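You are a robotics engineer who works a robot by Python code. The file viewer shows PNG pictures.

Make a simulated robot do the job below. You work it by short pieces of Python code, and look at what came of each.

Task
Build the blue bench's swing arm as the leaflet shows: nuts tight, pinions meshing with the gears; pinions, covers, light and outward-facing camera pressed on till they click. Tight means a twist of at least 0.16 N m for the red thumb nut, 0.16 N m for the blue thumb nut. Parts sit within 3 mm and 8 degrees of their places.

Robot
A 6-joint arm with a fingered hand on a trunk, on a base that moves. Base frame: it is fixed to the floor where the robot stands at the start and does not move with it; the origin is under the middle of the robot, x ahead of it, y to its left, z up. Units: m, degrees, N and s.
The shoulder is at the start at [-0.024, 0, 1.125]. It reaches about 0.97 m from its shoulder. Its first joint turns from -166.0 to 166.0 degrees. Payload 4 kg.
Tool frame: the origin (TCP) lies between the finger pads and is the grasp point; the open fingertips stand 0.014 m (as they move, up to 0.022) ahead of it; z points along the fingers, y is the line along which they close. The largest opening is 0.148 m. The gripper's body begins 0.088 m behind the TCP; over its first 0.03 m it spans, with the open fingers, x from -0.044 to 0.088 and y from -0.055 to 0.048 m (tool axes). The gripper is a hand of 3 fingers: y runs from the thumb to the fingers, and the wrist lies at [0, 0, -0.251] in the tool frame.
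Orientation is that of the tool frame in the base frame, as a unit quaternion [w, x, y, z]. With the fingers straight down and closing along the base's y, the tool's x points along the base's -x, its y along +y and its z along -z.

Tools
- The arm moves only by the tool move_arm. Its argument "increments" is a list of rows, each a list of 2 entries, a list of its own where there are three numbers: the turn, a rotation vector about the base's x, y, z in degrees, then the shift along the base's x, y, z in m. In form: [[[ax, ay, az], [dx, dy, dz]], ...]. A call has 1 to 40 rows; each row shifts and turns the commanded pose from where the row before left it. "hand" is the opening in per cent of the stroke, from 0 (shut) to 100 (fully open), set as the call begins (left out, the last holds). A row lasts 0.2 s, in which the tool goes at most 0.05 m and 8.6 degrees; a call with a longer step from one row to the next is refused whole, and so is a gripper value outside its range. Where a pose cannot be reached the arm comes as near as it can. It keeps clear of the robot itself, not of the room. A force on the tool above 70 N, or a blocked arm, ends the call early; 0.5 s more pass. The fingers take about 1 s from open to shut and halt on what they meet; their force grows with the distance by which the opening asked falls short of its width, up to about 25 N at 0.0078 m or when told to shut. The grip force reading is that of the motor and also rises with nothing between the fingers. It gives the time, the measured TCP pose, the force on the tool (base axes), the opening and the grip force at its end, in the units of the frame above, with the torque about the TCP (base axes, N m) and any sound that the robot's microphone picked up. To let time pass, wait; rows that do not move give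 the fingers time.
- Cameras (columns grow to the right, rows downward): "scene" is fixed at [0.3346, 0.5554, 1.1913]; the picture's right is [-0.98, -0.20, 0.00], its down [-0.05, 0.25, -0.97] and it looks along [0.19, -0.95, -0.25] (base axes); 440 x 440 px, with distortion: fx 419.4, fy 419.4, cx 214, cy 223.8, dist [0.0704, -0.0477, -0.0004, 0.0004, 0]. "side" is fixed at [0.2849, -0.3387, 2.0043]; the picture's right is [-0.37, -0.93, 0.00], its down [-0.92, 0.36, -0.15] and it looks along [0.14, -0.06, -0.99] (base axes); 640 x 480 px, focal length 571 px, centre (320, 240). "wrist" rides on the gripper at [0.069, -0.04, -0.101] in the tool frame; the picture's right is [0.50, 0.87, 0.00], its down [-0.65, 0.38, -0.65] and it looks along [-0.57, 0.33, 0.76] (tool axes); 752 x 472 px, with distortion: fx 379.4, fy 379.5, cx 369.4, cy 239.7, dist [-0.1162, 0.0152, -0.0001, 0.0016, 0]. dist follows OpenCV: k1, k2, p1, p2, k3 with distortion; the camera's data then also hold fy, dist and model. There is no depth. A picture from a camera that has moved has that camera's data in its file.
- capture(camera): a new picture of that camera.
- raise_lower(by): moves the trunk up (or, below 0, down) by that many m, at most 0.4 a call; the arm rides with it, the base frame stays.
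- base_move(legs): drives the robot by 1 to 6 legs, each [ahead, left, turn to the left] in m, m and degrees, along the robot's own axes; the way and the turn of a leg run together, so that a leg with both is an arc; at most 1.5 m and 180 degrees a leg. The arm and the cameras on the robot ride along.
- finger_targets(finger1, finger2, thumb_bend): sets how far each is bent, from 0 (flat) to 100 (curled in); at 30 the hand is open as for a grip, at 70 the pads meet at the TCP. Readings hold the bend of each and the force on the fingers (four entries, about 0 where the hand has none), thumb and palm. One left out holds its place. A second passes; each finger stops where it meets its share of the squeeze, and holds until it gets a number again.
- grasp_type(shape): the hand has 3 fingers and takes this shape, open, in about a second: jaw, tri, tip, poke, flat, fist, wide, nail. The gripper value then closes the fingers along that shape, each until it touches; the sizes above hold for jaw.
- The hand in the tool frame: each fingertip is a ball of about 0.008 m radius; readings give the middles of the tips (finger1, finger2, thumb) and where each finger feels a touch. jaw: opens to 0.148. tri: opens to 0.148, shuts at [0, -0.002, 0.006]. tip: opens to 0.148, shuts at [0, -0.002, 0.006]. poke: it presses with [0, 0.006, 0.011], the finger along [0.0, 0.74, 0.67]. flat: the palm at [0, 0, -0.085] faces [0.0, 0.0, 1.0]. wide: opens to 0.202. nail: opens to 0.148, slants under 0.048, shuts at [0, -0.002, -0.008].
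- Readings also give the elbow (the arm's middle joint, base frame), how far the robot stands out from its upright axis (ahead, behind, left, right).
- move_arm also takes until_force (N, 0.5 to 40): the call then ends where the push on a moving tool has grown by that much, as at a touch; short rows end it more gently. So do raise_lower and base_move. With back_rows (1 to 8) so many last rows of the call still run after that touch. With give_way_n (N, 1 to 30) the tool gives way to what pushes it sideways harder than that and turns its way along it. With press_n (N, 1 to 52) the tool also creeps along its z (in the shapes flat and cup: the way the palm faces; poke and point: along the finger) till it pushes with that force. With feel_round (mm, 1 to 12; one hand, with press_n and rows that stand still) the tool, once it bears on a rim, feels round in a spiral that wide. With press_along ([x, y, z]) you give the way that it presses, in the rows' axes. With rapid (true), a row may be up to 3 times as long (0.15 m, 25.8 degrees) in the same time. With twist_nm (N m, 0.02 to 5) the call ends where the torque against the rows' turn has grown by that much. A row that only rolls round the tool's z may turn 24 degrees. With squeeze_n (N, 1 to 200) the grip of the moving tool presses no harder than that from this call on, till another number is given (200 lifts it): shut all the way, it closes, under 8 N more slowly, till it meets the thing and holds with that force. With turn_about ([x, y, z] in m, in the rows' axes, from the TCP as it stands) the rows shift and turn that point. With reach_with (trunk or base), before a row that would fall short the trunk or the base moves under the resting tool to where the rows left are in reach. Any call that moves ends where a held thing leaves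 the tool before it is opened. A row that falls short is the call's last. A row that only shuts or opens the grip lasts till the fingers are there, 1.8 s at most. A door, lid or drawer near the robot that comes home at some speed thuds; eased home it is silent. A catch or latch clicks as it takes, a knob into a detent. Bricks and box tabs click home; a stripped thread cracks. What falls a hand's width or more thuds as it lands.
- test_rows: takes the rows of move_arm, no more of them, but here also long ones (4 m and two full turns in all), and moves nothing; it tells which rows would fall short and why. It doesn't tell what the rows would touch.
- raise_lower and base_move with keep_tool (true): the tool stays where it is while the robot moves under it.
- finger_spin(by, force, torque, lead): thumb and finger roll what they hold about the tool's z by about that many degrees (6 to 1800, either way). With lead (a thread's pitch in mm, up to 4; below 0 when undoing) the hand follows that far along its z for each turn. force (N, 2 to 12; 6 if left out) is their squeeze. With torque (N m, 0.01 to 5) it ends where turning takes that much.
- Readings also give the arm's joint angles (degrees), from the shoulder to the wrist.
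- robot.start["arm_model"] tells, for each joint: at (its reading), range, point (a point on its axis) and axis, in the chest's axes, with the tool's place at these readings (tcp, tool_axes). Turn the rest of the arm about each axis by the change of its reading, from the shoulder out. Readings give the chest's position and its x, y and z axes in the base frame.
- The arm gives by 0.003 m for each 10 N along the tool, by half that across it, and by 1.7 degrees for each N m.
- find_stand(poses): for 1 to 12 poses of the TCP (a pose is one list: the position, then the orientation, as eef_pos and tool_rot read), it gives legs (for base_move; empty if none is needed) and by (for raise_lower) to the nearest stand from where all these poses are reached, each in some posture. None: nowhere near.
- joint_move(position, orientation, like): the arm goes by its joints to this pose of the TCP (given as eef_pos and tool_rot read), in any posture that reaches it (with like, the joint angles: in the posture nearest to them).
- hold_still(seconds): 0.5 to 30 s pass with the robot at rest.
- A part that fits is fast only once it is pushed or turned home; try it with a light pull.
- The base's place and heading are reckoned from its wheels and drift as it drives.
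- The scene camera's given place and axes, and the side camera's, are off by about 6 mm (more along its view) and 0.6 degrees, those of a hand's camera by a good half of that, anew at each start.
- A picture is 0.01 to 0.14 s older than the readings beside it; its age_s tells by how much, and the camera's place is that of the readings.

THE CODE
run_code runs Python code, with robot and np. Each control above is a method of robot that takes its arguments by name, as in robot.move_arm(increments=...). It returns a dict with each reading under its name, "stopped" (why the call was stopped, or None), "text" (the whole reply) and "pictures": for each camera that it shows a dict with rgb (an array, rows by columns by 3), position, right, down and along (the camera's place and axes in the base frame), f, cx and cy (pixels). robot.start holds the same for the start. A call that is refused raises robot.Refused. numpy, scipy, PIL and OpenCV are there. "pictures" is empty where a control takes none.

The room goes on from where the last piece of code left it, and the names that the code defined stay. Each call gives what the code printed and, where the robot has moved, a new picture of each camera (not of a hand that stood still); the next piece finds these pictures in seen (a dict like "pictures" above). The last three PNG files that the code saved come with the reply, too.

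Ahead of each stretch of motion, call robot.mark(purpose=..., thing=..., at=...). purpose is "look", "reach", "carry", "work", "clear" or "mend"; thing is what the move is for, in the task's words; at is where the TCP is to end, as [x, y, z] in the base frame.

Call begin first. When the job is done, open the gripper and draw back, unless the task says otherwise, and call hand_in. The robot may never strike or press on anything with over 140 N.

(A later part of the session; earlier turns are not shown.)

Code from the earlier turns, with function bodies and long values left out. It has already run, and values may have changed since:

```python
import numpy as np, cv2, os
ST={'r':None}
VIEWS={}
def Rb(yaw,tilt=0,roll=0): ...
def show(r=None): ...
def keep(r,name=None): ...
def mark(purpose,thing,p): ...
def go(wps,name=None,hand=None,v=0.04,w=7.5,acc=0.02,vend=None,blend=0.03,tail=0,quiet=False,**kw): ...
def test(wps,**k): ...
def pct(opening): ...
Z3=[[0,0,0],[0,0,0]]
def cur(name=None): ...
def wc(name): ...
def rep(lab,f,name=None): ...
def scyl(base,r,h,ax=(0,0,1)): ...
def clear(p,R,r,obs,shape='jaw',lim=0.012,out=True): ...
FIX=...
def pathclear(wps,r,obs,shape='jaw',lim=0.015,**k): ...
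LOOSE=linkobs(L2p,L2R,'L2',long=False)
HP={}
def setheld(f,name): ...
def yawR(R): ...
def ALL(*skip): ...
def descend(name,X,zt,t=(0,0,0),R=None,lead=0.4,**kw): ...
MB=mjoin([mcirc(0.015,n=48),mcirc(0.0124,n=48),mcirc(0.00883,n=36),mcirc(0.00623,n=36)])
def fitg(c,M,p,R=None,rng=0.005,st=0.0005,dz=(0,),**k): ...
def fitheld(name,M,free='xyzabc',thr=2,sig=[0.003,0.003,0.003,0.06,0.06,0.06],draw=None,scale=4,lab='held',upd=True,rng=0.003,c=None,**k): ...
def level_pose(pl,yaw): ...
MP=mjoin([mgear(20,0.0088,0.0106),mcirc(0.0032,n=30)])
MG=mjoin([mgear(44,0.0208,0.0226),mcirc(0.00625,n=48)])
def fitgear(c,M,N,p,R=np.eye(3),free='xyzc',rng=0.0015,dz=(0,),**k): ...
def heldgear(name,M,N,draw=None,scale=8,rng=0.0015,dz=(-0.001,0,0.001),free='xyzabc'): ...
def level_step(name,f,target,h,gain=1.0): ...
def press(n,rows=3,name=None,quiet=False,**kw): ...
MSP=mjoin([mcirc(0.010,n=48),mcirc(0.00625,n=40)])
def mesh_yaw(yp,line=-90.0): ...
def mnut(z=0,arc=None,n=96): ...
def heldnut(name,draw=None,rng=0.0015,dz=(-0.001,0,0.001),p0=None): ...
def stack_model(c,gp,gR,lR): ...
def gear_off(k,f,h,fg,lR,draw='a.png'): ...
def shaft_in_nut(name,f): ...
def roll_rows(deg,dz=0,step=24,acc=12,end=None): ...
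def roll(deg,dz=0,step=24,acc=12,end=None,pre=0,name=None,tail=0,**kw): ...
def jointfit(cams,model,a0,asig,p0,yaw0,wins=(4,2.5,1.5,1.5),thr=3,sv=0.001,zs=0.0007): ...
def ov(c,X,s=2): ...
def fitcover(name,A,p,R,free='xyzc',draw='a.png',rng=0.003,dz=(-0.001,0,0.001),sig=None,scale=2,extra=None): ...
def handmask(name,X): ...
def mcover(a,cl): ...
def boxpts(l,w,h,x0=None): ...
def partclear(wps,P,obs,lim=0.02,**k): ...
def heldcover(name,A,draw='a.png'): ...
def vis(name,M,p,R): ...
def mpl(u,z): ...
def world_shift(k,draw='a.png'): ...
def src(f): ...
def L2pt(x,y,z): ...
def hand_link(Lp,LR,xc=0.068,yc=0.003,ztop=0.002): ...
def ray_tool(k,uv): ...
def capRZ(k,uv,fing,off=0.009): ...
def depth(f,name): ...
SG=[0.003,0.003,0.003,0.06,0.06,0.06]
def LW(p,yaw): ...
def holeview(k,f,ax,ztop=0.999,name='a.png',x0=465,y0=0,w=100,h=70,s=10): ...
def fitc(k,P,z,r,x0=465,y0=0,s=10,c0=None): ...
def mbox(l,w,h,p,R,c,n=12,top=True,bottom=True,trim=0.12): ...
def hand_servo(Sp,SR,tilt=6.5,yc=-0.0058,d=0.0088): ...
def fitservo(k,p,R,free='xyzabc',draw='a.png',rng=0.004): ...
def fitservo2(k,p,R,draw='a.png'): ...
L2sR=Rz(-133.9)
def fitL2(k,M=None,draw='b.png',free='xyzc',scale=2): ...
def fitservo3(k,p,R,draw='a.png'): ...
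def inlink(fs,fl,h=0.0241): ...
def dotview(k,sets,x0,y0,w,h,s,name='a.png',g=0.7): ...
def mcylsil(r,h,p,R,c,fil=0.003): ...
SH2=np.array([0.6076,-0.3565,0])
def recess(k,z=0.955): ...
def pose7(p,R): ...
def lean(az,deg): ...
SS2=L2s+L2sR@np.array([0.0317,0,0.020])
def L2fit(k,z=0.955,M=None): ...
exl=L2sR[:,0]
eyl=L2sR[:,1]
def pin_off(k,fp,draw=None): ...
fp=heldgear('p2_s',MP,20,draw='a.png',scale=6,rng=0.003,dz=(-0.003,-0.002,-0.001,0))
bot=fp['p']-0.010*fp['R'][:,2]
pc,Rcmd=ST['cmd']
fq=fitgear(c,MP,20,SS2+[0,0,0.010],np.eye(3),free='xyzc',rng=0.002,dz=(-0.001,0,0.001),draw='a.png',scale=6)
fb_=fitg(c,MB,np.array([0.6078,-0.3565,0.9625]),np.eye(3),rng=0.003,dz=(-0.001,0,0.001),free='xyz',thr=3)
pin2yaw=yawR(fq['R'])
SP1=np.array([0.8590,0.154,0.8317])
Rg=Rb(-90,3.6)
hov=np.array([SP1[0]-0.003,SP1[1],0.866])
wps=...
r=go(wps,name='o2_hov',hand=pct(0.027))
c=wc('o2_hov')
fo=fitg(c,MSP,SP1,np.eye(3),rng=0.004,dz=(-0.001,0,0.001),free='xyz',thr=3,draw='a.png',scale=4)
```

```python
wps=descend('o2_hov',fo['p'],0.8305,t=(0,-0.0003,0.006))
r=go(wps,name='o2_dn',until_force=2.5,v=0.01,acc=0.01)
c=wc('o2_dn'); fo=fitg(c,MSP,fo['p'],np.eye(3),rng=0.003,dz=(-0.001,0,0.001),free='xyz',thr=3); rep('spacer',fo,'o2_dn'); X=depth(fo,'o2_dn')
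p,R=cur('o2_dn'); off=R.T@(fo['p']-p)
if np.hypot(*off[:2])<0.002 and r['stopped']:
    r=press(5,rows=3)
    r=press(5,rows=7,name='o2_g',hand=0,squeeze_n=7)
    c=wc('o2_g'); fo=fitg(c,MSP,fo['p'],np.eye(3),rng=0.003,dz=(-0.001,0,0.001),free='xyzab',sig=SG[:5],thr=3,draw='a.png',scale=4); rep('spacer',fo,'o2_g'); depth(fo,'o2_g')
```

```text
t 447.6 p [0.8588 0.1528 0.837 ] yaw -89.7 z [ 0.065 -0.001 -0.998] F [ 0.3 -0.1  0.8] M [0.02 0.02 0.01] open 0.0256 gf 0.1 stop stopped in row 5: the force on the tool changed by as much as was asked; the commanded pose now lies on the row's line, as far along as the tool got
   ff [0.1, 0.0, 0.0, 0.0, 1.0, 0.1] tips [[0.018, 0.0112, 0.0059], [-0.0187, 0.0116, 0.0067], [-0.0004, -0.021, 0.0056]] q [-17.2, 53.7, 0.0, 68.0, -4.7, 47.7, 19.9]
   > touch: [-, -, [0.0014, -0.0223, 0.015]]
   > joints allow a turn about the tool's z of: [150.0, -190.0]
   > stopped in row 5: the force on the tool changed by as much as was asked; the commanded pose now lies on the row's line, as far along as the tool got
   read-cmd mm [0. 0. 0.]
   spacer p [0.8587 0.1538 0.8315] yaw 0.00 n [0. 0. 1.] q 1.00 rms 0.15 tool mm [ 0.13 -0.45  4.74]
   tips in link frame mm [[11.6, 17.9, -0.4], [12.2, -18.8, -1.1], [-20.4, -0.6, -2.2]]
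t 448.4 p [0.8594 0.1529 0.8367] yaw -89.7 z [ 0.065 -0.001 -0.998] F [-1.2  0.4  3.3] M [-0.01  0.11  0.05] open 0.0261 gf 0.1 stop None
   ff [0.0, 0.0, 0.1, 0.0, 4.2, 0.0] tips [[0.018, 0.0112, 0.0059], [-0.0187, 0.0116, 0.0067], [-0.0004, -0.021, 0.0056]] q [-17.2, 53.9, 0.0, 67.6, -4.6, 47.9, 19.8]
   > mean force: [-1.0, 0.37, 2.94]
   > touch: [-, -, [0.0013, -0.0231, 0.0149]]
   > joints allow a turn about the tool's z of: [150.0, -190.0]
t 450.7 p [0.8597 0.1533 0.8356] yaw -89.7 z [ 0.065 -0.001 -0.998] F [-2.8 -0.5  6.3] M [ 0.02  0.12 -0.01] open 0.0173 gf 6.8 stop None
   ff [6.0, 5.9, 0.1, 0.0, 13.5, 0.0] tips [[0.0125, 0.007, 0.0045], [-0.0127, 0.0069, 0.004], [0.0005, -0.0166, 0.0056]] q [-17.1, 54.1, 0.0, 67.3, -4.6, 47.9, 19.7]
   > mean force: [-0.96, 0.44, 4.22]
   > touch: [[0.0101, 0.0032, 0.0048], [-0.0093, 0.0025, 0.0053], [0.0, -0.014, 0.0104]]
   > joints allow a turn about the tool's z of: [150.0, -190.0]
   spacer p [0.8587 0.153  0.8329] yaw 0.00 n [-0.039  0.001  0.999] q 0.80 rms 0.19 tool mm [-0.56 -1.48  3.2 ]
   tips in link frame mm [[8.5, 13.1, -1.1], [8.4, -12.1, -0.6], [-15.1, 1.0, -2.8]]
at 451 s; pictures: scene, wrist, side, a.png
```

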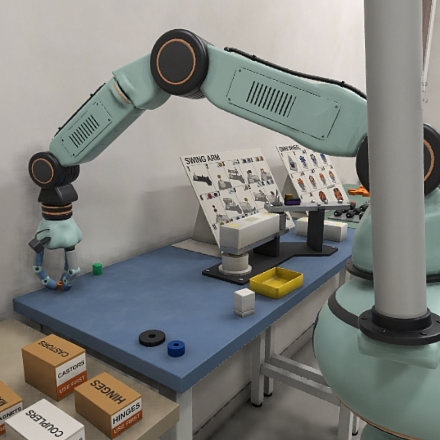

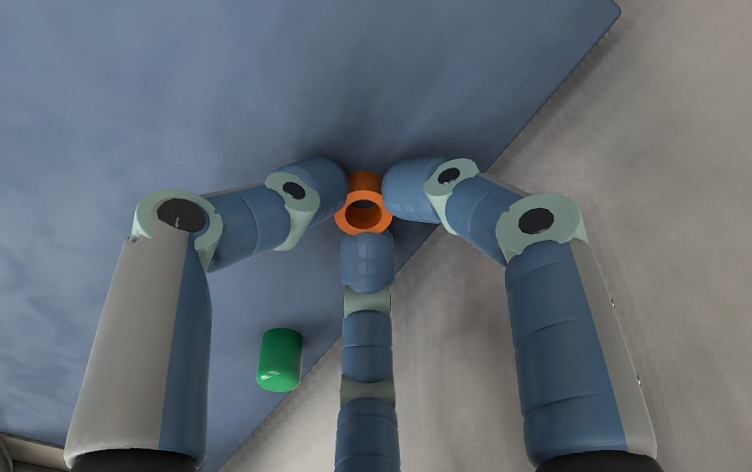

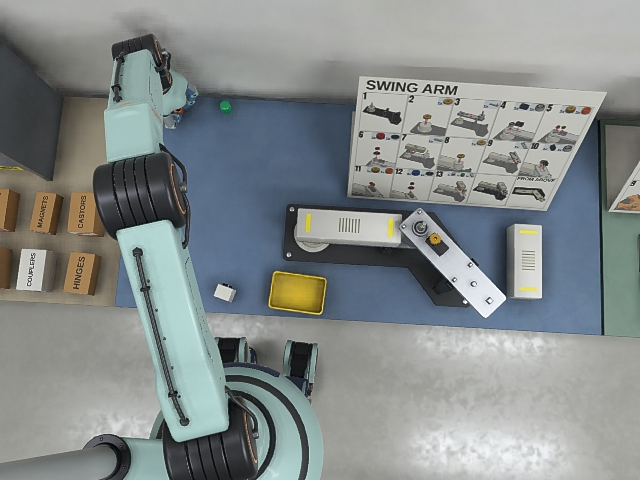

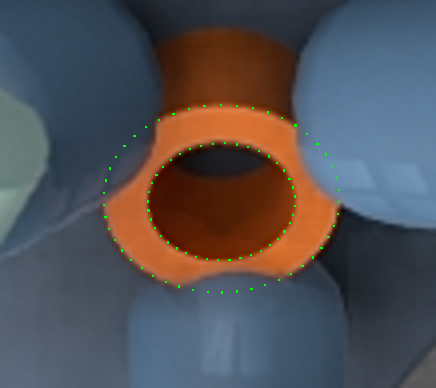

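```python
setheld(fo,'o2_g'); LOOSE.pop('sp1',None)
pc,Rcmd=ST['cmd']
mark('carry','spacer',[0.6078,-0.3565,0.978])
r=go([(pc+[-0.004,0,0.022],Rcmd)],name='o2_l',v=0.01,acc=0.008)
fo=fitheld('o2_l',MSP,free='xyzab',thr=3,draw='a.png',scale=4); depth(fo,'o2_l');
```

```text
t 452.0 p [0.8548 0.1541 0.8544] yaw -89.7 z [ 0.068 -0.001 -0.998] F [-0.2 -0.3 -0.1] M [0.03 0.   0.01] open 0.0172 gf 7.0 stop None
   ff [5.6, 5.9, 0.0, 0.1, 7.2, 0.0] tips [[0.0135, 0.007, 0.0056], [-0.0127, 0.0069, 0.004], [0.0005, -0.0166, 0.0056]] q [-17.4, 51.4, 0.0, 69.5, -4.7, 48.4, 20.1]
   > touch: [[0.009, 0.0036, 0.0051], [-0.0087, 0.004, 0.005], [-0.0004, -0.0111, 0.0054]]
   > joints allow a turn about the tool's z of: [150.0, -190.0]
   read-cmd mm [-1.1  0.6 -1.6]
   held p [0.8552 0.1546 0.8498] yaw 0.07 n [-0.044  0.022  0.999] q 0.81 rms 0.18 tool mm [-0.72 -1.52  3.66]
   tips in link frame mm [[8.5, 14.3, -1.5], [8.5, -11.9, -0.4], [-15.0, 1.2, -2.2]]
at 452 s; pictures: scene, wrist, side, a.png
```

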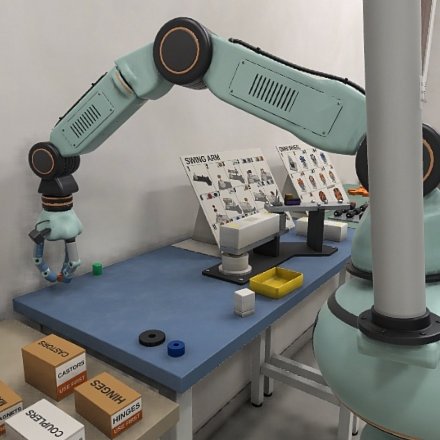

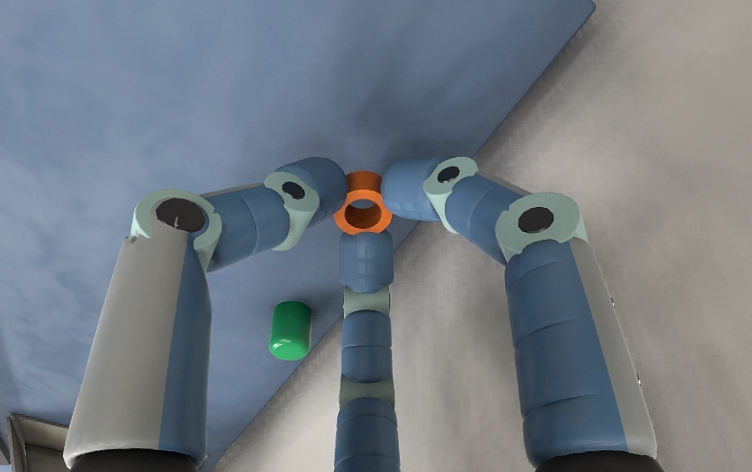

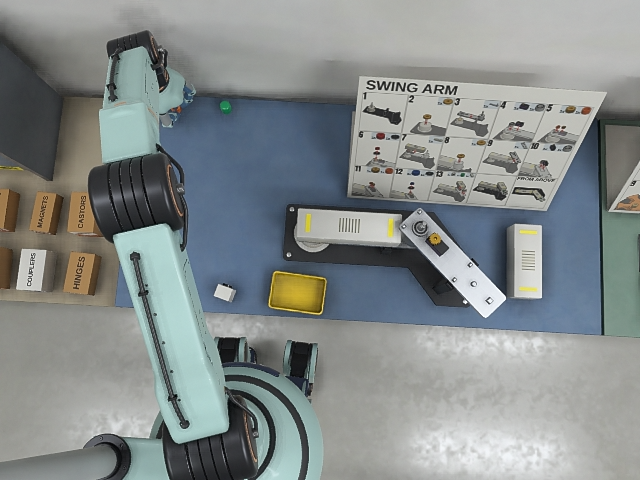

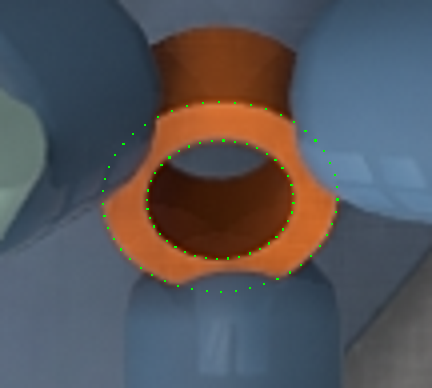

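```python
pc,Rcmd=ST['cmd']
ph,Rh=level_pose(SH2+[0,0,0.999+0.012+0.008],-104)
wps=[(pc+[-0.04,-0.02,0.07],Rb(-91,3.6)),(np.array([0.67,-0.19,1.04]),Rb(-100,2)),(ph+[0.003,0.01,0.016],Rh),(ph,Rh)]
pathclear(wps,0.016,ALL(),shape='tip',lim=0.02)
pe,_=level_pose(SH2+[0,0,0.9745],-104); clear(pe,Rh,0.0215,ALL('L1sh','L1thr'),shape='tip',lim=0.015)
r=go(wps,name='o2_h',v=0.036,acc=0.014)
fo=fitheld('o2_h',MSP,free='xyzab',thr=3,draw='a.png',scale=4); depth(fo,'o2_h')
def brgfit(k,draw=None):
    f=fitg(wc(k),MB,np.array([0.6078,-0.3565,0.9625]),np.eye(3),rng=0.003,dz=(-0.001,0,0.001),free='xyz',thr=3,draw=draw,scale=4); rep('   bearing',f); return f
fb_=brgfit('o2_h','b.png'); print((fo['p']-0.012*fo['R'][:,2]-fb_['p'])*1000)
```

```text
path wall wrist 8.8 [0.856 0.153 0.856]
   path L1thr thtip 13.1 [ 0.609 -0.356  1.023]
   clr brg2:thtip 2.8 servo2:thdist 6.9 L2plate:thtip 9.2 pin2:thdist 9.2
t 456.6 p [ 0.6091 -0.3572  1.021 ] yaw -103.5 z [ 0.027  0.014 -1.   ] F [-0.1 -0.4  0.2] M [0.03 0.01 0.02] open 0.0168 gf 7.2 stop None
   ff [5.1, 5.9, 0.0, 0.1, 7.5, 0.1] tips [[0.0125, 0.0069, 0.0057], [-0.0135, 0.0051, 0.0065], [-0.0001, -0.0172, 0.0052]] q [43.2, 19.3, 0.0, 102.1, 8.5, 52.8, -34.4]
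   > touch: [[0.008, 0.0027, 0.0054], [-0.0097, 0.0022, 0.0063], [0.0001, -0.011, 0.0062]]
   > joints allow a turn about the tool's z of: [200.0, -130.0]
   read-cmd mm [-0.1 -1.  -1.7]
   held p [ 0.6068 -0.3565  1.0155] yaw -13.75 n [ 0.003 -0.037  0.999] q 0.81 rms 0.19 tool mm [-0.92 -1.9   3.66]
   tips in link frame mm [[8.8, 13.4, -2.0], [7.1, -12.6, -2.4], [-15.2, 0.7, -2.1]]
      bearing p [ 0.6077 -0.3564  0.9617] yaw 0.00 n [0. 0. 1.] q 0.85 rms 0.20
[-0.9264  0.3216 41.8072]
at 457 s; pictures: scene, wrist, side, a.png, b.png
```

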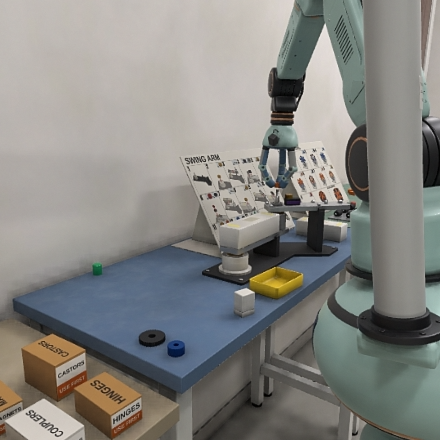

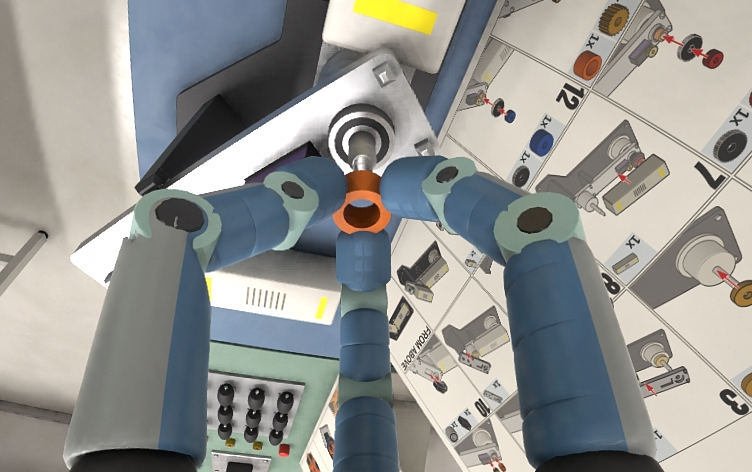

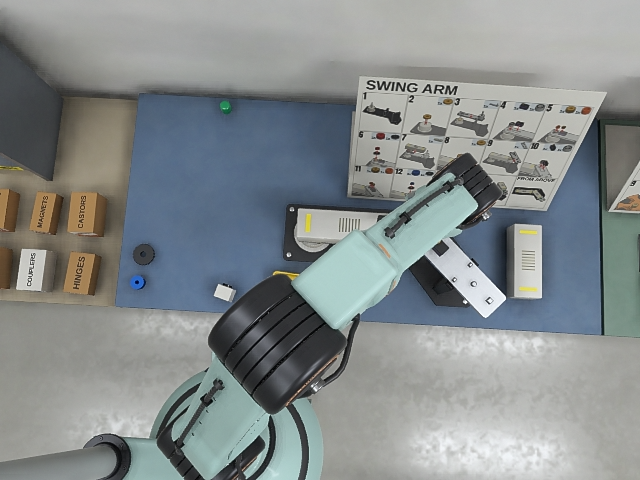

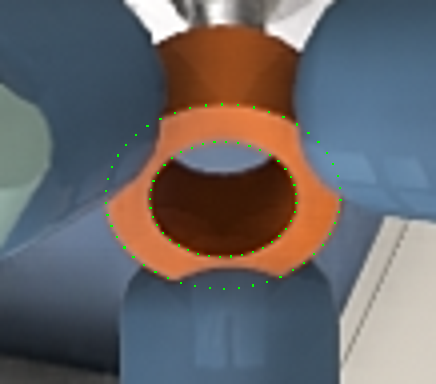

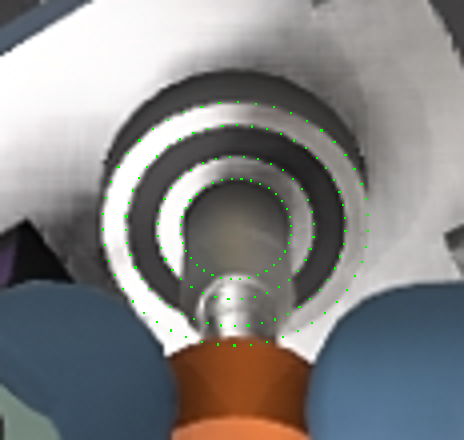

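```python
p1,R1=level_step('o2_h',fo,fb_['p']*[1,1,0]+[0,0,1.001],0.012,gain=0.8)
r=go([(p1,R1),(p1+[0,0,-0.044],R1)],name='o2_s',until_force=3,v=0.006,acc=0.003,blend=0.001)
fo=fitheld('o2_s',MSP,free='xyzab',thr=3,draw='a.png',scale=4); depth(fo,'o2_s')
```

```text
t 459.3 p [ 0.6109 -0.3573  0.9801] yaw -103.6 z [ 0.03  -0.017 -0.999] F [-0.1 -0.4  1.2] M [ 0.04 -0.   -0.03] open 0.0176 gf 6.7 stop stopped in row 10: the force on the tool changed by as much as was asked; the commanded pose now lies on the row's line, as far along as the tool got
   ff [5.6, 6.1, 0.1, 0.0, 8.0, 0.0] tips [[0.0128, 0.0057, 0.0049], [-0.0136, 0.0052, 0.0048], [-0.0001, -0.0172, 0.0052]] q [42.1, 22.3, 0.0, 105.2, 7.8, 45.3, -33.5]
   > touch: [[0.01, 0.0022, 0.0051], [-0.0086, 0.002, 0.0051], [0.0, -0.0109, 0.0047]]
   > joints allow a turn about the tool's z of: [200.0, -140.0]
   > stopped in row 10: the force on the tool changed by as much as was asked; the commanded pose now lies on the row's line, as far along as the tool got
   read-cmd mm [0. 0. 0.]
   held p [ 0.6087 -0.357   0.976 ] yaw -13.69 n [ 0.004 -0.004  1.   ] q 0.67 rms 0.23 tool mm [-0.47 -2.1   3.1 ]
   tips in link frame mm [[7.8, 13.3, -1.7], [7.4, -13.1, -1.3], [-15.0, 0.3, -2.6]]
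at 459 s; pictures: scene, wrist, side, a.png
```

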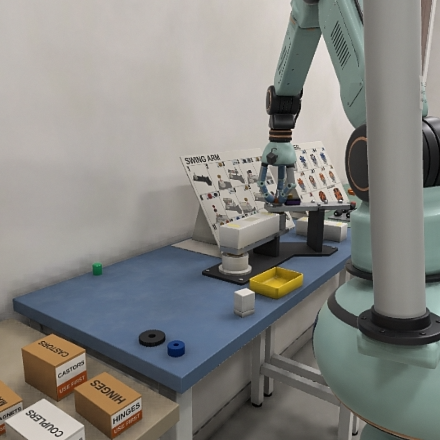

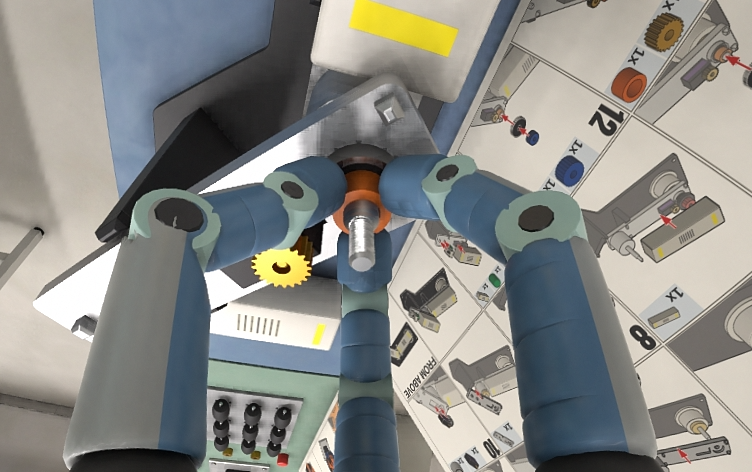

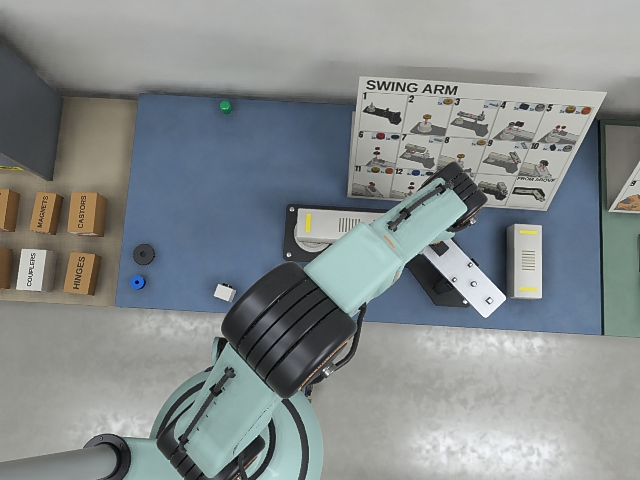

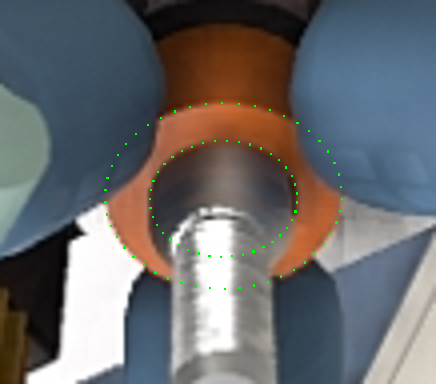

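```python
pc,Rcmd=ST['cmd']
FIX['sp2']=scyl([0.6078,-0.3565,0.9625],0.010,0.012)
GA=np.array([0.5408,0.1927,0.8277]); Rg=Rb(-36)
wpsA=[(pc+[0,0,0.025],Rcmd),(pc+[-0.001,0.002,0.048],Rb(-102))]
wpsB=[(np.array([0.585,-0.17,1.025]),Rb(-80)),(np.array([0.546,0.14,0.94]),Rb(-44)),(GA+[0,0,0.055],Rg),(GA+[0,0,0.026],Rg)]
clear(*wpsA[-1],0.082,ALL(),lim=0.025); pathclear(wpsA[-1:]+wpsB,0.045,ALL('L2plate','brg2','servo2','pin2','sp2','L1sh','L1thr','sshaft2','wash2'),shape='nail',lim=0.02); clear(GA*[1,1,0]+[0,0,0.821],Rg,0.034,ALL('gearA','bench'),shape='nail',lim=0.03); test(wpsA+wpsB)
mark('clear','spacer',wpsA[-1][0])
r=robot.move_arm(increments=[Z3],hand=pct(0.028)); keep(r); show(r)
r=go(wpsA,name='o2_up',v=0.025,acc=0.008)
c=wc('o2_up'); f_=fitg(c,MSP,np.array([0.6078,-0.3565,0.9745]),np.eye(3),rng=0.003,dz=(-0.001,0,0.001,0.002),free='xyz',thr=3,draw='a.png',scale=4); rep('spacer',f_); fb_=brgfit('o2_up')
fq=fitgear(c,MP,20,SS2+[0,0,0.010],np.eye(3),free='xyzc',rng=0.002,dz=(-0.001,0,0.001)); rep('pinion',fq)
```

```text
clr 
   clr blue:thtip 27.4
19 every row is in reach
fingertips at the last pose, as now bent (base frame): [[0.57, -0.038, 0.848], [0.583, -0.061, 0.848], [0.557, -0.061, 0.848]]
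t 460.6 p [ 0.6109 -0.3573  0.9797] yaw -103.6 z [ 0.03  -0.017 -0.999] F [-0.1 -0.4 -0.1] M [ 0.02 -0.04 -0.01] open 0.0286 gf 0.0 stop None
   ff [0.0, 0.0, 0.0, 0.0, 0.1, 0.0] tips [[0.0188, 0.0109, 0.0055], [-0.0189, 0.0111, 0.0062], [-0.0008, -0.0217, 0.0057]] q [42.1, 22.3, 0.0, 105.3, 7.8, 45.2, -33.5]
   > mean force: [0.12, 0.04, 0.51]
   > joints allow a turn about the tool's z of: [200.0, -140.0]
t 462.1 p [ 0.6082 -0.3544  1.026 ] yaw -101.7 z [ 0.008  0.001 -1.   ] F [ 0.1  0.7 -0.6] M [0.02 0.01 0.  ] open 0.029 gf 0.1 stop None
   ff [0.0, 0.1, 0.0, 0.1, 0.0, 0.0] tips [[0.0188, 0.0109, 0.0055], [-0.0189, 0.0111, 0.0062], [-0.0008, -0.0217, 0.0057]] q [42.4, 18.9, 0.0, 101.6, 6.7, 53.9, -34.2]
   > joints allow a turn about the tool's z of: [200.0, -130.0]
   read-cmd mm [-1.7  0.9 -2.1]
   spacer p [ 0.6083 -0.3568  0.9744] yaw 0.00 n [0. 0. 1.] q 0.74 rms 0.25
      bearing p [ 0.6082 -0.3564  0.9624] yaw 0.00 n [0. 0. 1.] q 0.57 rms 0.26
   pinion p [ 0.588  -0.387   0.9757] yaw 1.00 n [0. 0. 1.] q 0.29 rms 0.32
at 462 s; pictures: scene, wrist, side, a.png
```

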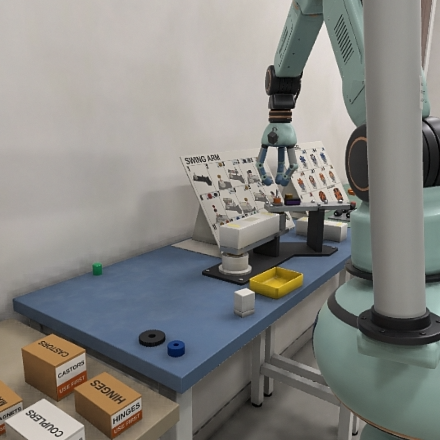

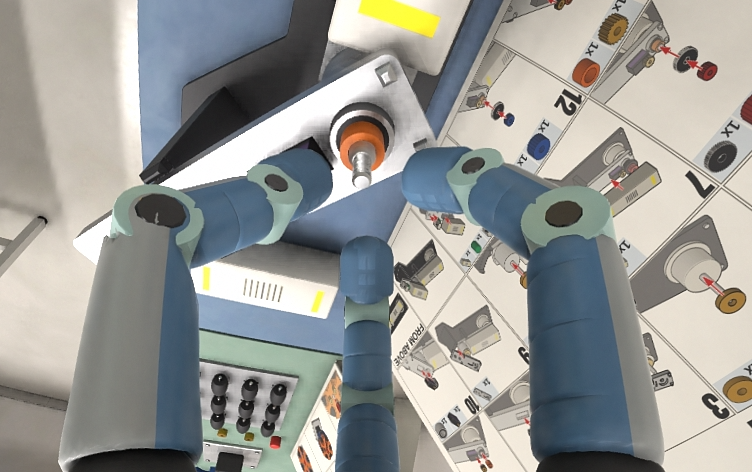

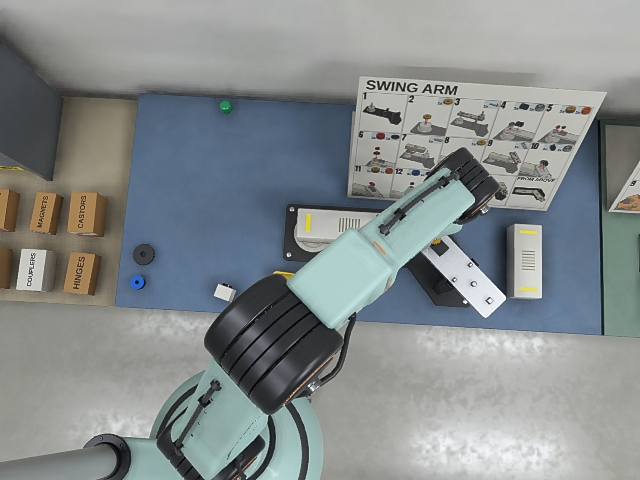

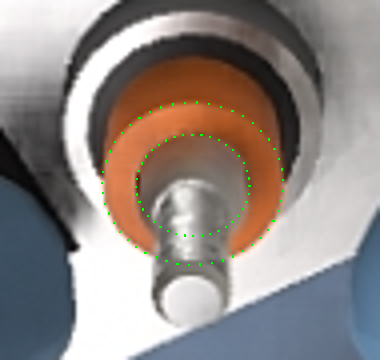

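```python
mark('reach','gear',[GA[0],GA[1],0.821])
r=robot.grasp_type(shape='nail'); keep(r)
r=go(wpsB,name='e2_hov',hand=pct(0.052))
c=wc('e2_hov'); fg=fitgear(c,MG,44,GA,np.eye(3),free='xyzc',rng=0.004,dz=(-0.001,0,0.001),draw='a.png',scale=4); rep('gear',fg,'e2_hov')
fq=fitgear(wc('o2_s'),MP,20,SS2+[0,0,0.010],np.eye(3),free='xyzc',rng=0.003,dz=(-0.001,0,0.001),draw='b.png',scale=6); rep('pinion',fq); print(pin2yaw)
```

```text
t 467.2 p [0.5386 0.1932 0.8514] yaw -35.8 z [-0.002  0.004 -1.   ] F [-0.3  0.1 -0.5] M [ 0.02 -0.02 -0.06] open 0.0519 gf 0.2 stop None
   ff [0.1, 0.1, 0.1, 0.1, 0.1, 0.0] tips [[0.0286, 0.0161, -0.0061], [-0.0288, 0.0175, -0.0066], [0.0004, -0.0338, -0.0061]] q [-36.7, 27.0, 0.0, 128.3, -13.4, 19.1, -5.0]
   > joints allow a turn about the tool's z of: [170.0, -170.0]
   read-cmd mm [-2.2  0.5 -2.3]
   gear p [0.5393 0.1955 0.8268] yaw -3.39 n [0. 0. 1.] q 0.92 rms 0.27 tool mm [-1.11 -1.38 24.74]
   pinion p [ 0.5859 -0.3785  0.9869] yaw -4.49 n [0. 0. 1.] q 0.85 rms 0.27
-4.6802436204348
at 467 s; pictures: scene, wrist, side, a.png, b.png
```

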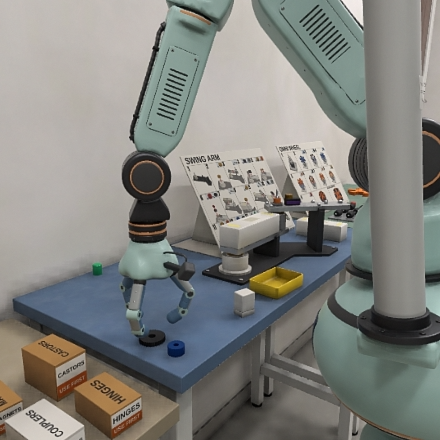

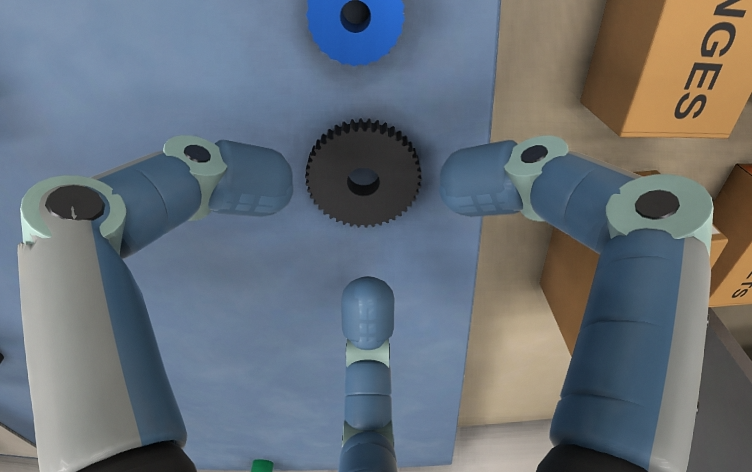

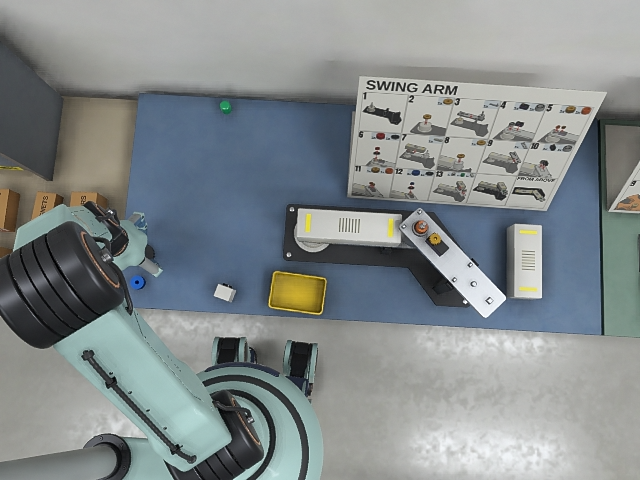

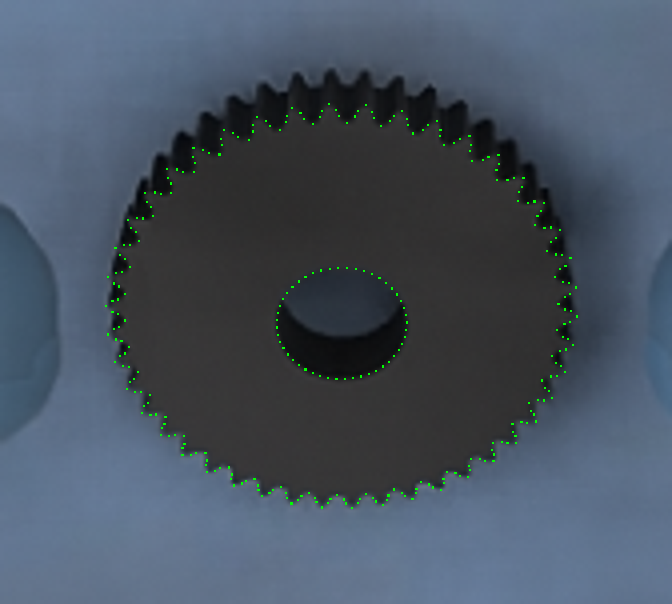

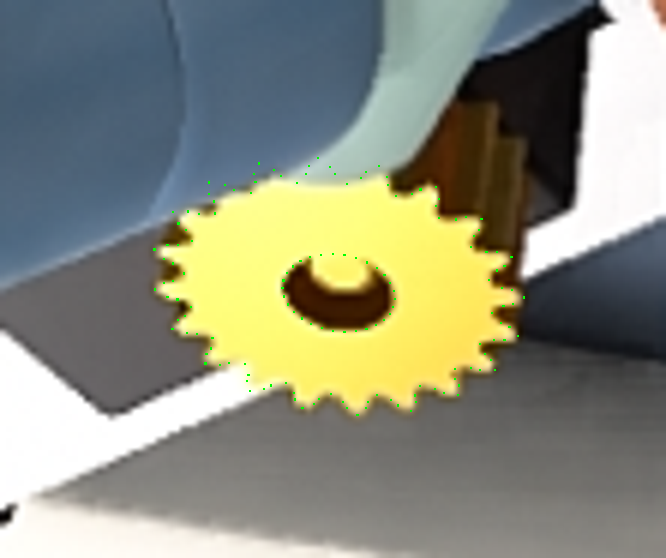

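```python
pin2yaw=-4.6
wps=descend('e2_hov',fg['p'],0.818,t=(0,0,-0.004))
r=go(wps,name='e2_dn',until_force=2.5,v=0.01,acc=0.01)
c=wc('e2_dn'); fg=fitgear(c,MG,44,fg['p'],np.eye(3),free='xyzc',rng=0.002,dz=(-0.001,0,0.001)); rep('gear',fg,'e2_dn')
p,R=cur('e2_dn'); off=R.T@(fg['p']-p)
if np.hypot(*off[:2])<0.0017 and r['stopped']:
    r=press(4,rows=2)
    r=press(8,rows=8,name='e2_g',hand=0,squeeze_n=5)
    c=wc('e2_g'); fg=fitgear(c,MG,44,fg['p'],np.eye(3),free='xyzc',rng=0.003,dz=(-0.001,0,0.001),draw='a.png',scale=4); rep('gear',fg,'e2_g'); depth(fg,'e2_g')
```

```text
t 469.2 p [0.5397 0.1918 0.8233] yaw -35.7 z [-0.002  0.    -1.   ] F [ 1.  -0.1  1.3] M [ 0.02 -0.01 -0.01] open 0.0517 gf 0.0 stop stopped in row 5: the force on the tool changed by as much as was asked; the commanded pose now lies on the row's line, as far along as the tool got
   ff [0.0, 0.8, 0.1, 0.1, 0.0, 0.0] tips [[0.0286, 0.0161, -0.0061], [-0.0288, 0.0175, -0.0066], [0.0004, -0.0338, -0.0061]] q [-36.0, 31.5, 0.0, 127.9, -17.0, 15.0, -2.0]
   > touch: [-, [-0.0279, 0.0126, 0.0034], -]
   > joints allow a turn about the tool's z of: [170.0, -170.0]
   > stopped in row 5: the force on the tool changed by as much as was asked; the commanded pose now lies on the row's line, as far along as the tool got
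   read-cmd mm [0. 0. 0.]
   gear p [0.5392 0.194  0.8272] yaw -3.44 n [0. 0. 1.] q 0.91 rms 0.28 tool mm [ 0.92  0.12 -4.74]
t 469.9 p [0.5397 0.1917 0.8228] yaw -35.8 z [ 0.003  0.006 -1.   ] F [0.8 0.2 4.7] M [ 0.04 -0.04  0.  ] open 0.0516 gf 0.1 stop None
   ff [1.3, 3.0, 0.0, 0.0, 0.5, 0.0] tips [[0.0286, 0.0161, -0.0061], [-0.0288, 0.0175, -0.0066], [0.0004, -0.0338, -0.0061]] q [-36.0, 31.6, 0.0, 128.0, -17.3, 14.7, -1.7]
   > mean force: [0.72, 0.14, 2.43]
   > touch: [[0.0281, 0.0132, 0.0029], [-0.0282, 0.0131, 0.002], [-0.0009, -0.0311, 0.0023]]
   > joints allow a turn about the tool's z of: [170.0, -170.0]
t 472.9 p [0.5402 0.1923 0.8181] yaw -35.8 z [ 0.002  0.004 -1.   ] F [-0.9  0.   8.2] M [-0.   -0.01 -0.02] open 0.0389 gf 4.9 stop None
   ff [7.5, 8.6, 0.0, 0.0, 5.7, 0.1] tips [[0.0237, 0.0116, -0.0092], [-0.0216, 0.0121, -0.0095], [-0.0001, -0.0291, -0.0087]] q [-36.0, 32.1, 0.0, 127.8, -17.5, 14.4, -1.5]
   > mean force: [0.11, -0.4, 7.87]
   > touch: [[0.0179, 0.0098, -0.0067], [-0.0165, 0.01, -0.0064], [0.0002, -0.0264, -0.0047]]
   > joints allow a turn about the tool's z of: [170.0, -170.0]
   gear p [0.5383 0.192  0.8268] yaw -1.92 n [0. 0. 1.] q 0.75 rms 0.29 tool mm [ 0.36 -2.42 -8.61]
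   tips in link frame mm [[-11.6, 24.6, 0.7], [26.3, -0.1, 0.9], [-14.4, -22.4, 0.0]]
at 473 s; pictures: scene, wrist, side, a.png
```

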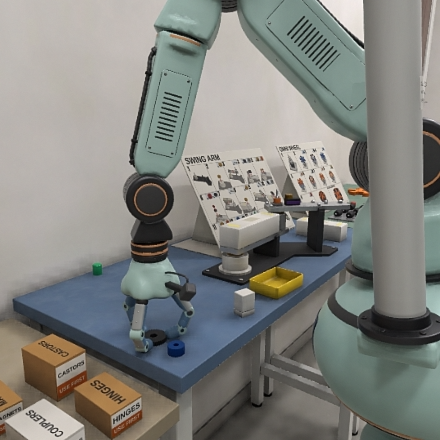

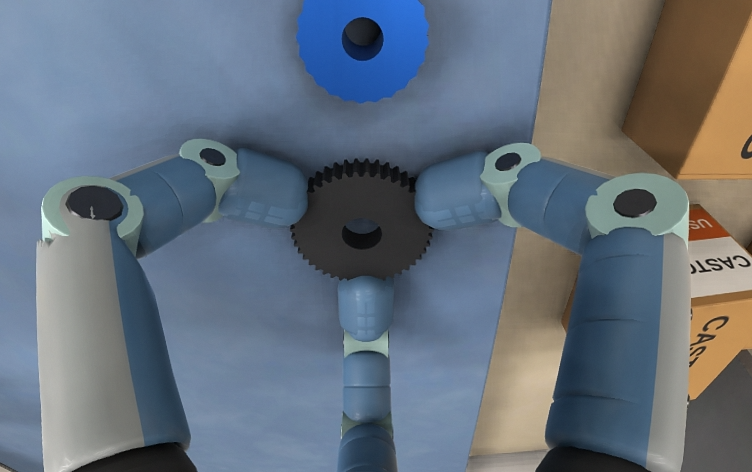

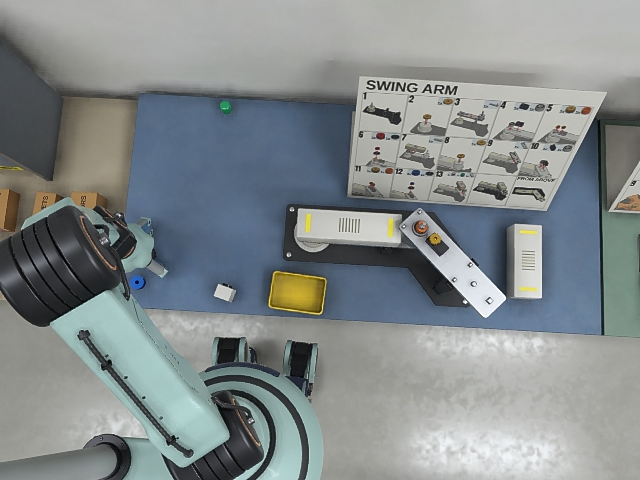

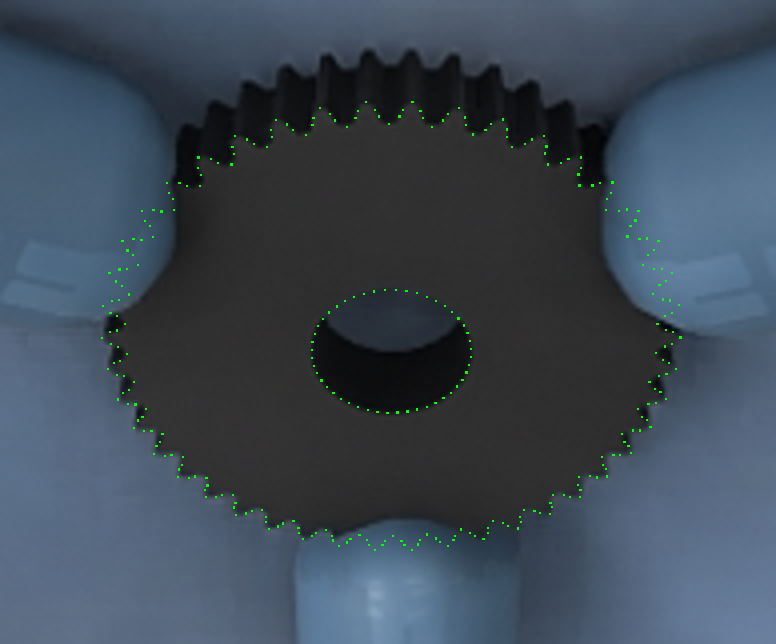

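```python
for k in ['e3','e4','e5','e6','e7']:
    p_,R_=cur(k); f_=fitgear(wc(k),MG,44,p_+R_@np.array([0,-0.001,-0.008]),np.eye(3),free='xyzc',rng=0.003,dz=(-0.002,0,0.002)); rep(k,f_,k); T=np.array(VIEWS[k]['tips'])*1000; print('       tips z',np.round(T[:,2],1),np.round(p_,4),round(yawR(R_)))
setheld(fg,'e2_g'); LOOSE.pop('gearA',None)
pc,Rcmd=ST['cmd']
mark('carry','gear',[0.6078,-0.3565,0.975])
r=go([(pc+[0,0,0.028],Rcmd)],name='e2_l',v=0.008,acc=0.008,hand=0,squeeze_n=6)
fg=heldgear('e2_l',MG,44,draw='a.png',scale=4); depth(fg,'e2_l');
```

```text
e3 p [ 0.7596 -0.155   0.8276] yaw -1.32 n [0. 0. 1.] q 0.94 rms 0.30 tool mm [ 0.56 -1.65 -5.38]
       tips z [-6.4 -5.5 -5.8] [ 0.7611 -0.1542  0.8223] 137
   e4 p [ 0.7581 -0.1566  0.8264] yaw 1.86 n [0. 0. 1.] q 0.73 rms 0.28 tool mm [-0.05 -3.21 -7.54]
       tips z [-8.5 -9.7 -8.3] [ 0.7602 -0.1542  0.8188] 137
   e5 p [ 0.7588 -0.1552  0.8266] yaw 2.48 n [0. 0. 1.] q 0.73 rms 0.28 tool mm [-0.06 -3.24 -9.08]
       tips z [-8.5 -9.1 -8.7] [ 0.7609 -0.1528  0.8175] 137
   e6 p [ 0.76   -0.1561  0.8493] yaw 2.34 n [0. 0. 1.] q 0.76 rms 0.30 tool mm [-0.18 -3.38 -7.7 ]
       tips z [-8.5 -9.1 -8.7] [ 0.7622 -0.1535  0.8416] 137
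   e7 p [ 0.6071 -0.1563  0.9488] yaw -0.97 n [0. 0. 1.] q 0.77 rms 0.32 tool mm [-0.09 -3.46 -7.89]
       tips z [-8.5 -9.1 -8.7] [ 0.6102 -0.1546  0.9409] 117
t 474.3 p [0.5398 0.1903 0.8445] yaw -35.6 z [ 0.     0.002 -1.   ] F [0.5 0.2 0.1] M [-0.    0.01  0.  ] open 0.0373 gf 5.9 stop None
   ff [5.1, 5.6, 0.0, 0.0, 3.5, 0.0] tips [[0.0222, 0.0118, -0.0066], [-0.0221, 0.0124, -0.0081], [-0.0001, -0.0291, -0.0087]] q [-36.1, 28.0, 0.0, 128.4, -14.1, 17.9, -4.8]
   > touch: [[0.0181, 0.009, -0.0085], [-0.0174, 0.009, -0.0084], [-0.0005, -0.0227, -0.0091]]
   > joints allow a turn about the tool's z of: [170.0, -170.0]
   read-cmd mm [-0.3 -2.7  0.8]
   held p [0.5395 0.19   0.8513] yaw -2.37 n [0.01  0.007 1.   ] q 0.78 rms 0.30 tool mm [-0.18 -2.25 -7.68]
   tips in link frame mm [[-11.0, 24.0, -1.0], [26.4, 0.2, 0.7], [-14.8, -22.4, 0.6]]
at 474 s; pictures: scene, wrist, side, a.png
```

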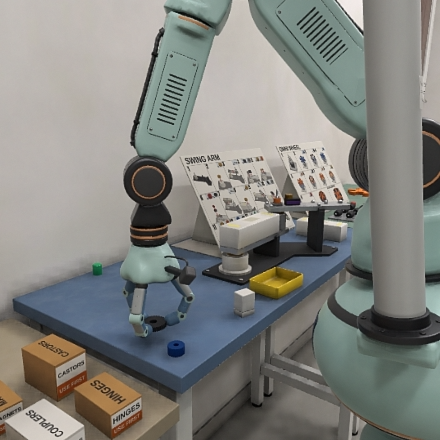

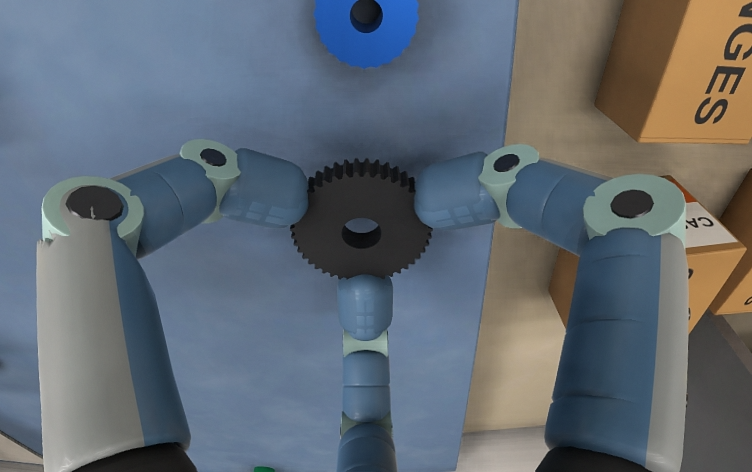

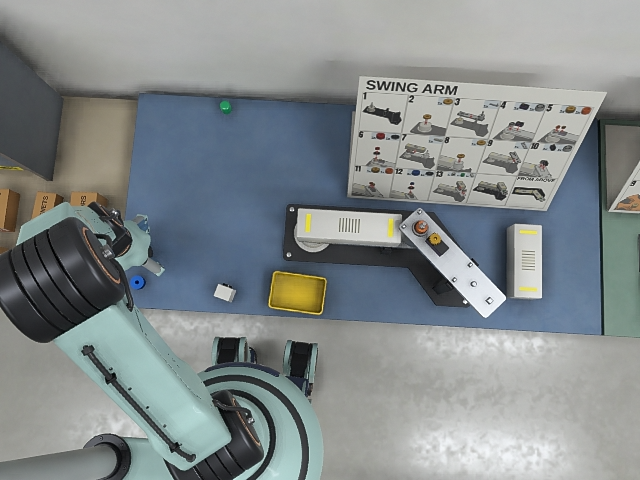

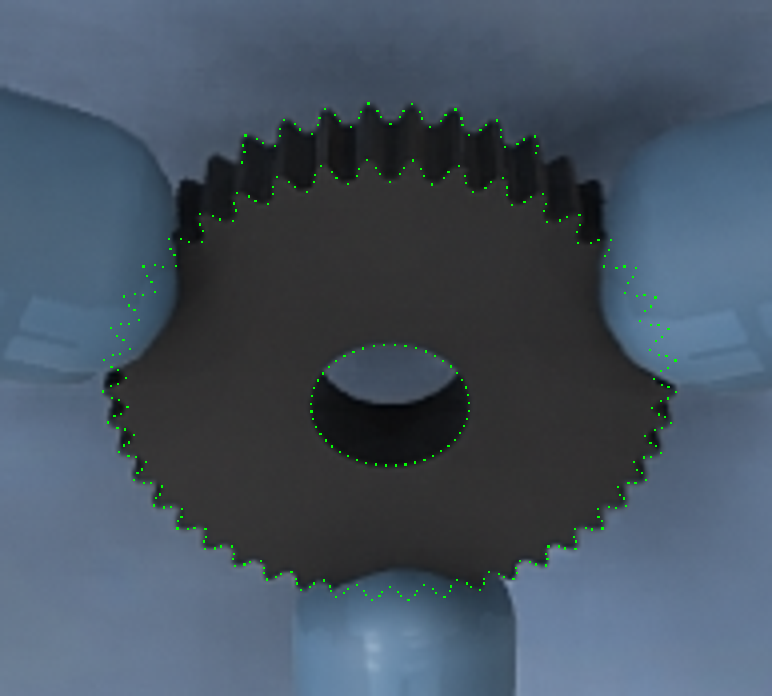

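```python
yg=mesh_yaw(pin2yaw,-133.8); print('mesh yaw',yg)
def gear_pose(pl,yaw0):
    ph,Rh=level_pose(pl,yaw0); cur_=yawR(Rh@HP['R']); d=(yg-cur_+360/88)%(360/44)-360/88
    return level_pose(pl,yaw0+d)+(yaw0+d,)
ph,Rh,yw=gear_pose(SH2+[0,0,0.999+0.008+0.008],-104); print(yw, (yawR(Rh@HP['R'])-yg+4.09)%(360/44)-4.09)
pc,Rcmd=ST['cmd']
wps=[(pc+[0.005,-0.02,0.075],Rb(-40)),(np.array([0.585,-0.15,1.025]),Rb(-78)),(ph+[-0.001,0.012,0.016],Rh),(ph,Rh)]
pathclear(wps,0.029,ALL(),shape='nail',lim=0.02); test(wps,v=0.036,acc=0.014)
pe,_=level_pose(SH2+[0,0,0.9825],yw); clear(pe,Rh,0.034,ALL('L1sh','L1thr'),shape='nail',lim=0.015)
r=go(wps,name='e2_h',v=0.036,acc=0.014)
fg=heldgear('e2_h',MG,44,draw='a.png',scale=4)
fb_=brgfit('e2_h','b.png'); print((fg['p']-0.008*fg['R'][:,2]-fb_['p'])*1000, 'phase err',(yawR(fg['R'])-yg+4.09)%(360/44)-4.09)
```

```text
mesh yaw -131.16363636363639
-107.18512070497795 1.2434497875801753e-14
   path L1thr thtip 19.8 [ 0.61  -0.357  1.007]
21 every row is in reach
fingertips at the last pose, as now bent (base frame): [[0.425, -0.573, 1.016], [0.396, -0.606, 1.017], [0.38, -0.562, 1.017]]
   clr servo2:thtip 13.3 pin2:thtip 14.6
t 478.8 p [ 0.6084 -0.3575  1.0084] yaw -106.9 z [ 0.016 -0.006 -1.   ] F [0.2 0.2 0.3] M [-0.01  0.02  0.01] open 0.0373 gf 5.5 stop None
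   ff [5.5, 6.1, 0.0, 0.0, 3.9, 0.0] tips [[0.0222, 0.0118, -0.0066], [-0.022, 0.0129, -0.0091], [-0.0001, -0.0291, -0.0087]] q [42.5, 20.3, 0.0, 102.6, 7.2, 50.9, -29.7]
   > touch: [[0.0181, 0.0087, -0.0074], [-0.0168, 0.0089, -0.0091], [-0.0006, -0.0231, -0.0093]]
   > joints allow a turn about the tool's z of: [200.0, -140.0]
   read-cmd mm [-1.5 -0.5  1.1]
   held p [ 0.6071 -0.3566  1.016 ] yaw -73.42 n [-0.008  0.015  1.   ] q 0.81 rms 0.33 tool mm [ 0.15 -2.48 -8.21]
      bearing p [ 0.6077 -0.356   0.9631] yaw 0.00 n [0. 0. 1.] q 0.52 rms 0.30
[-0.6243 -0.6879 44.9152] phase err 0.4675290378927155
at 479 s; pictures: scene, wrist, side, a.png, b.png
```

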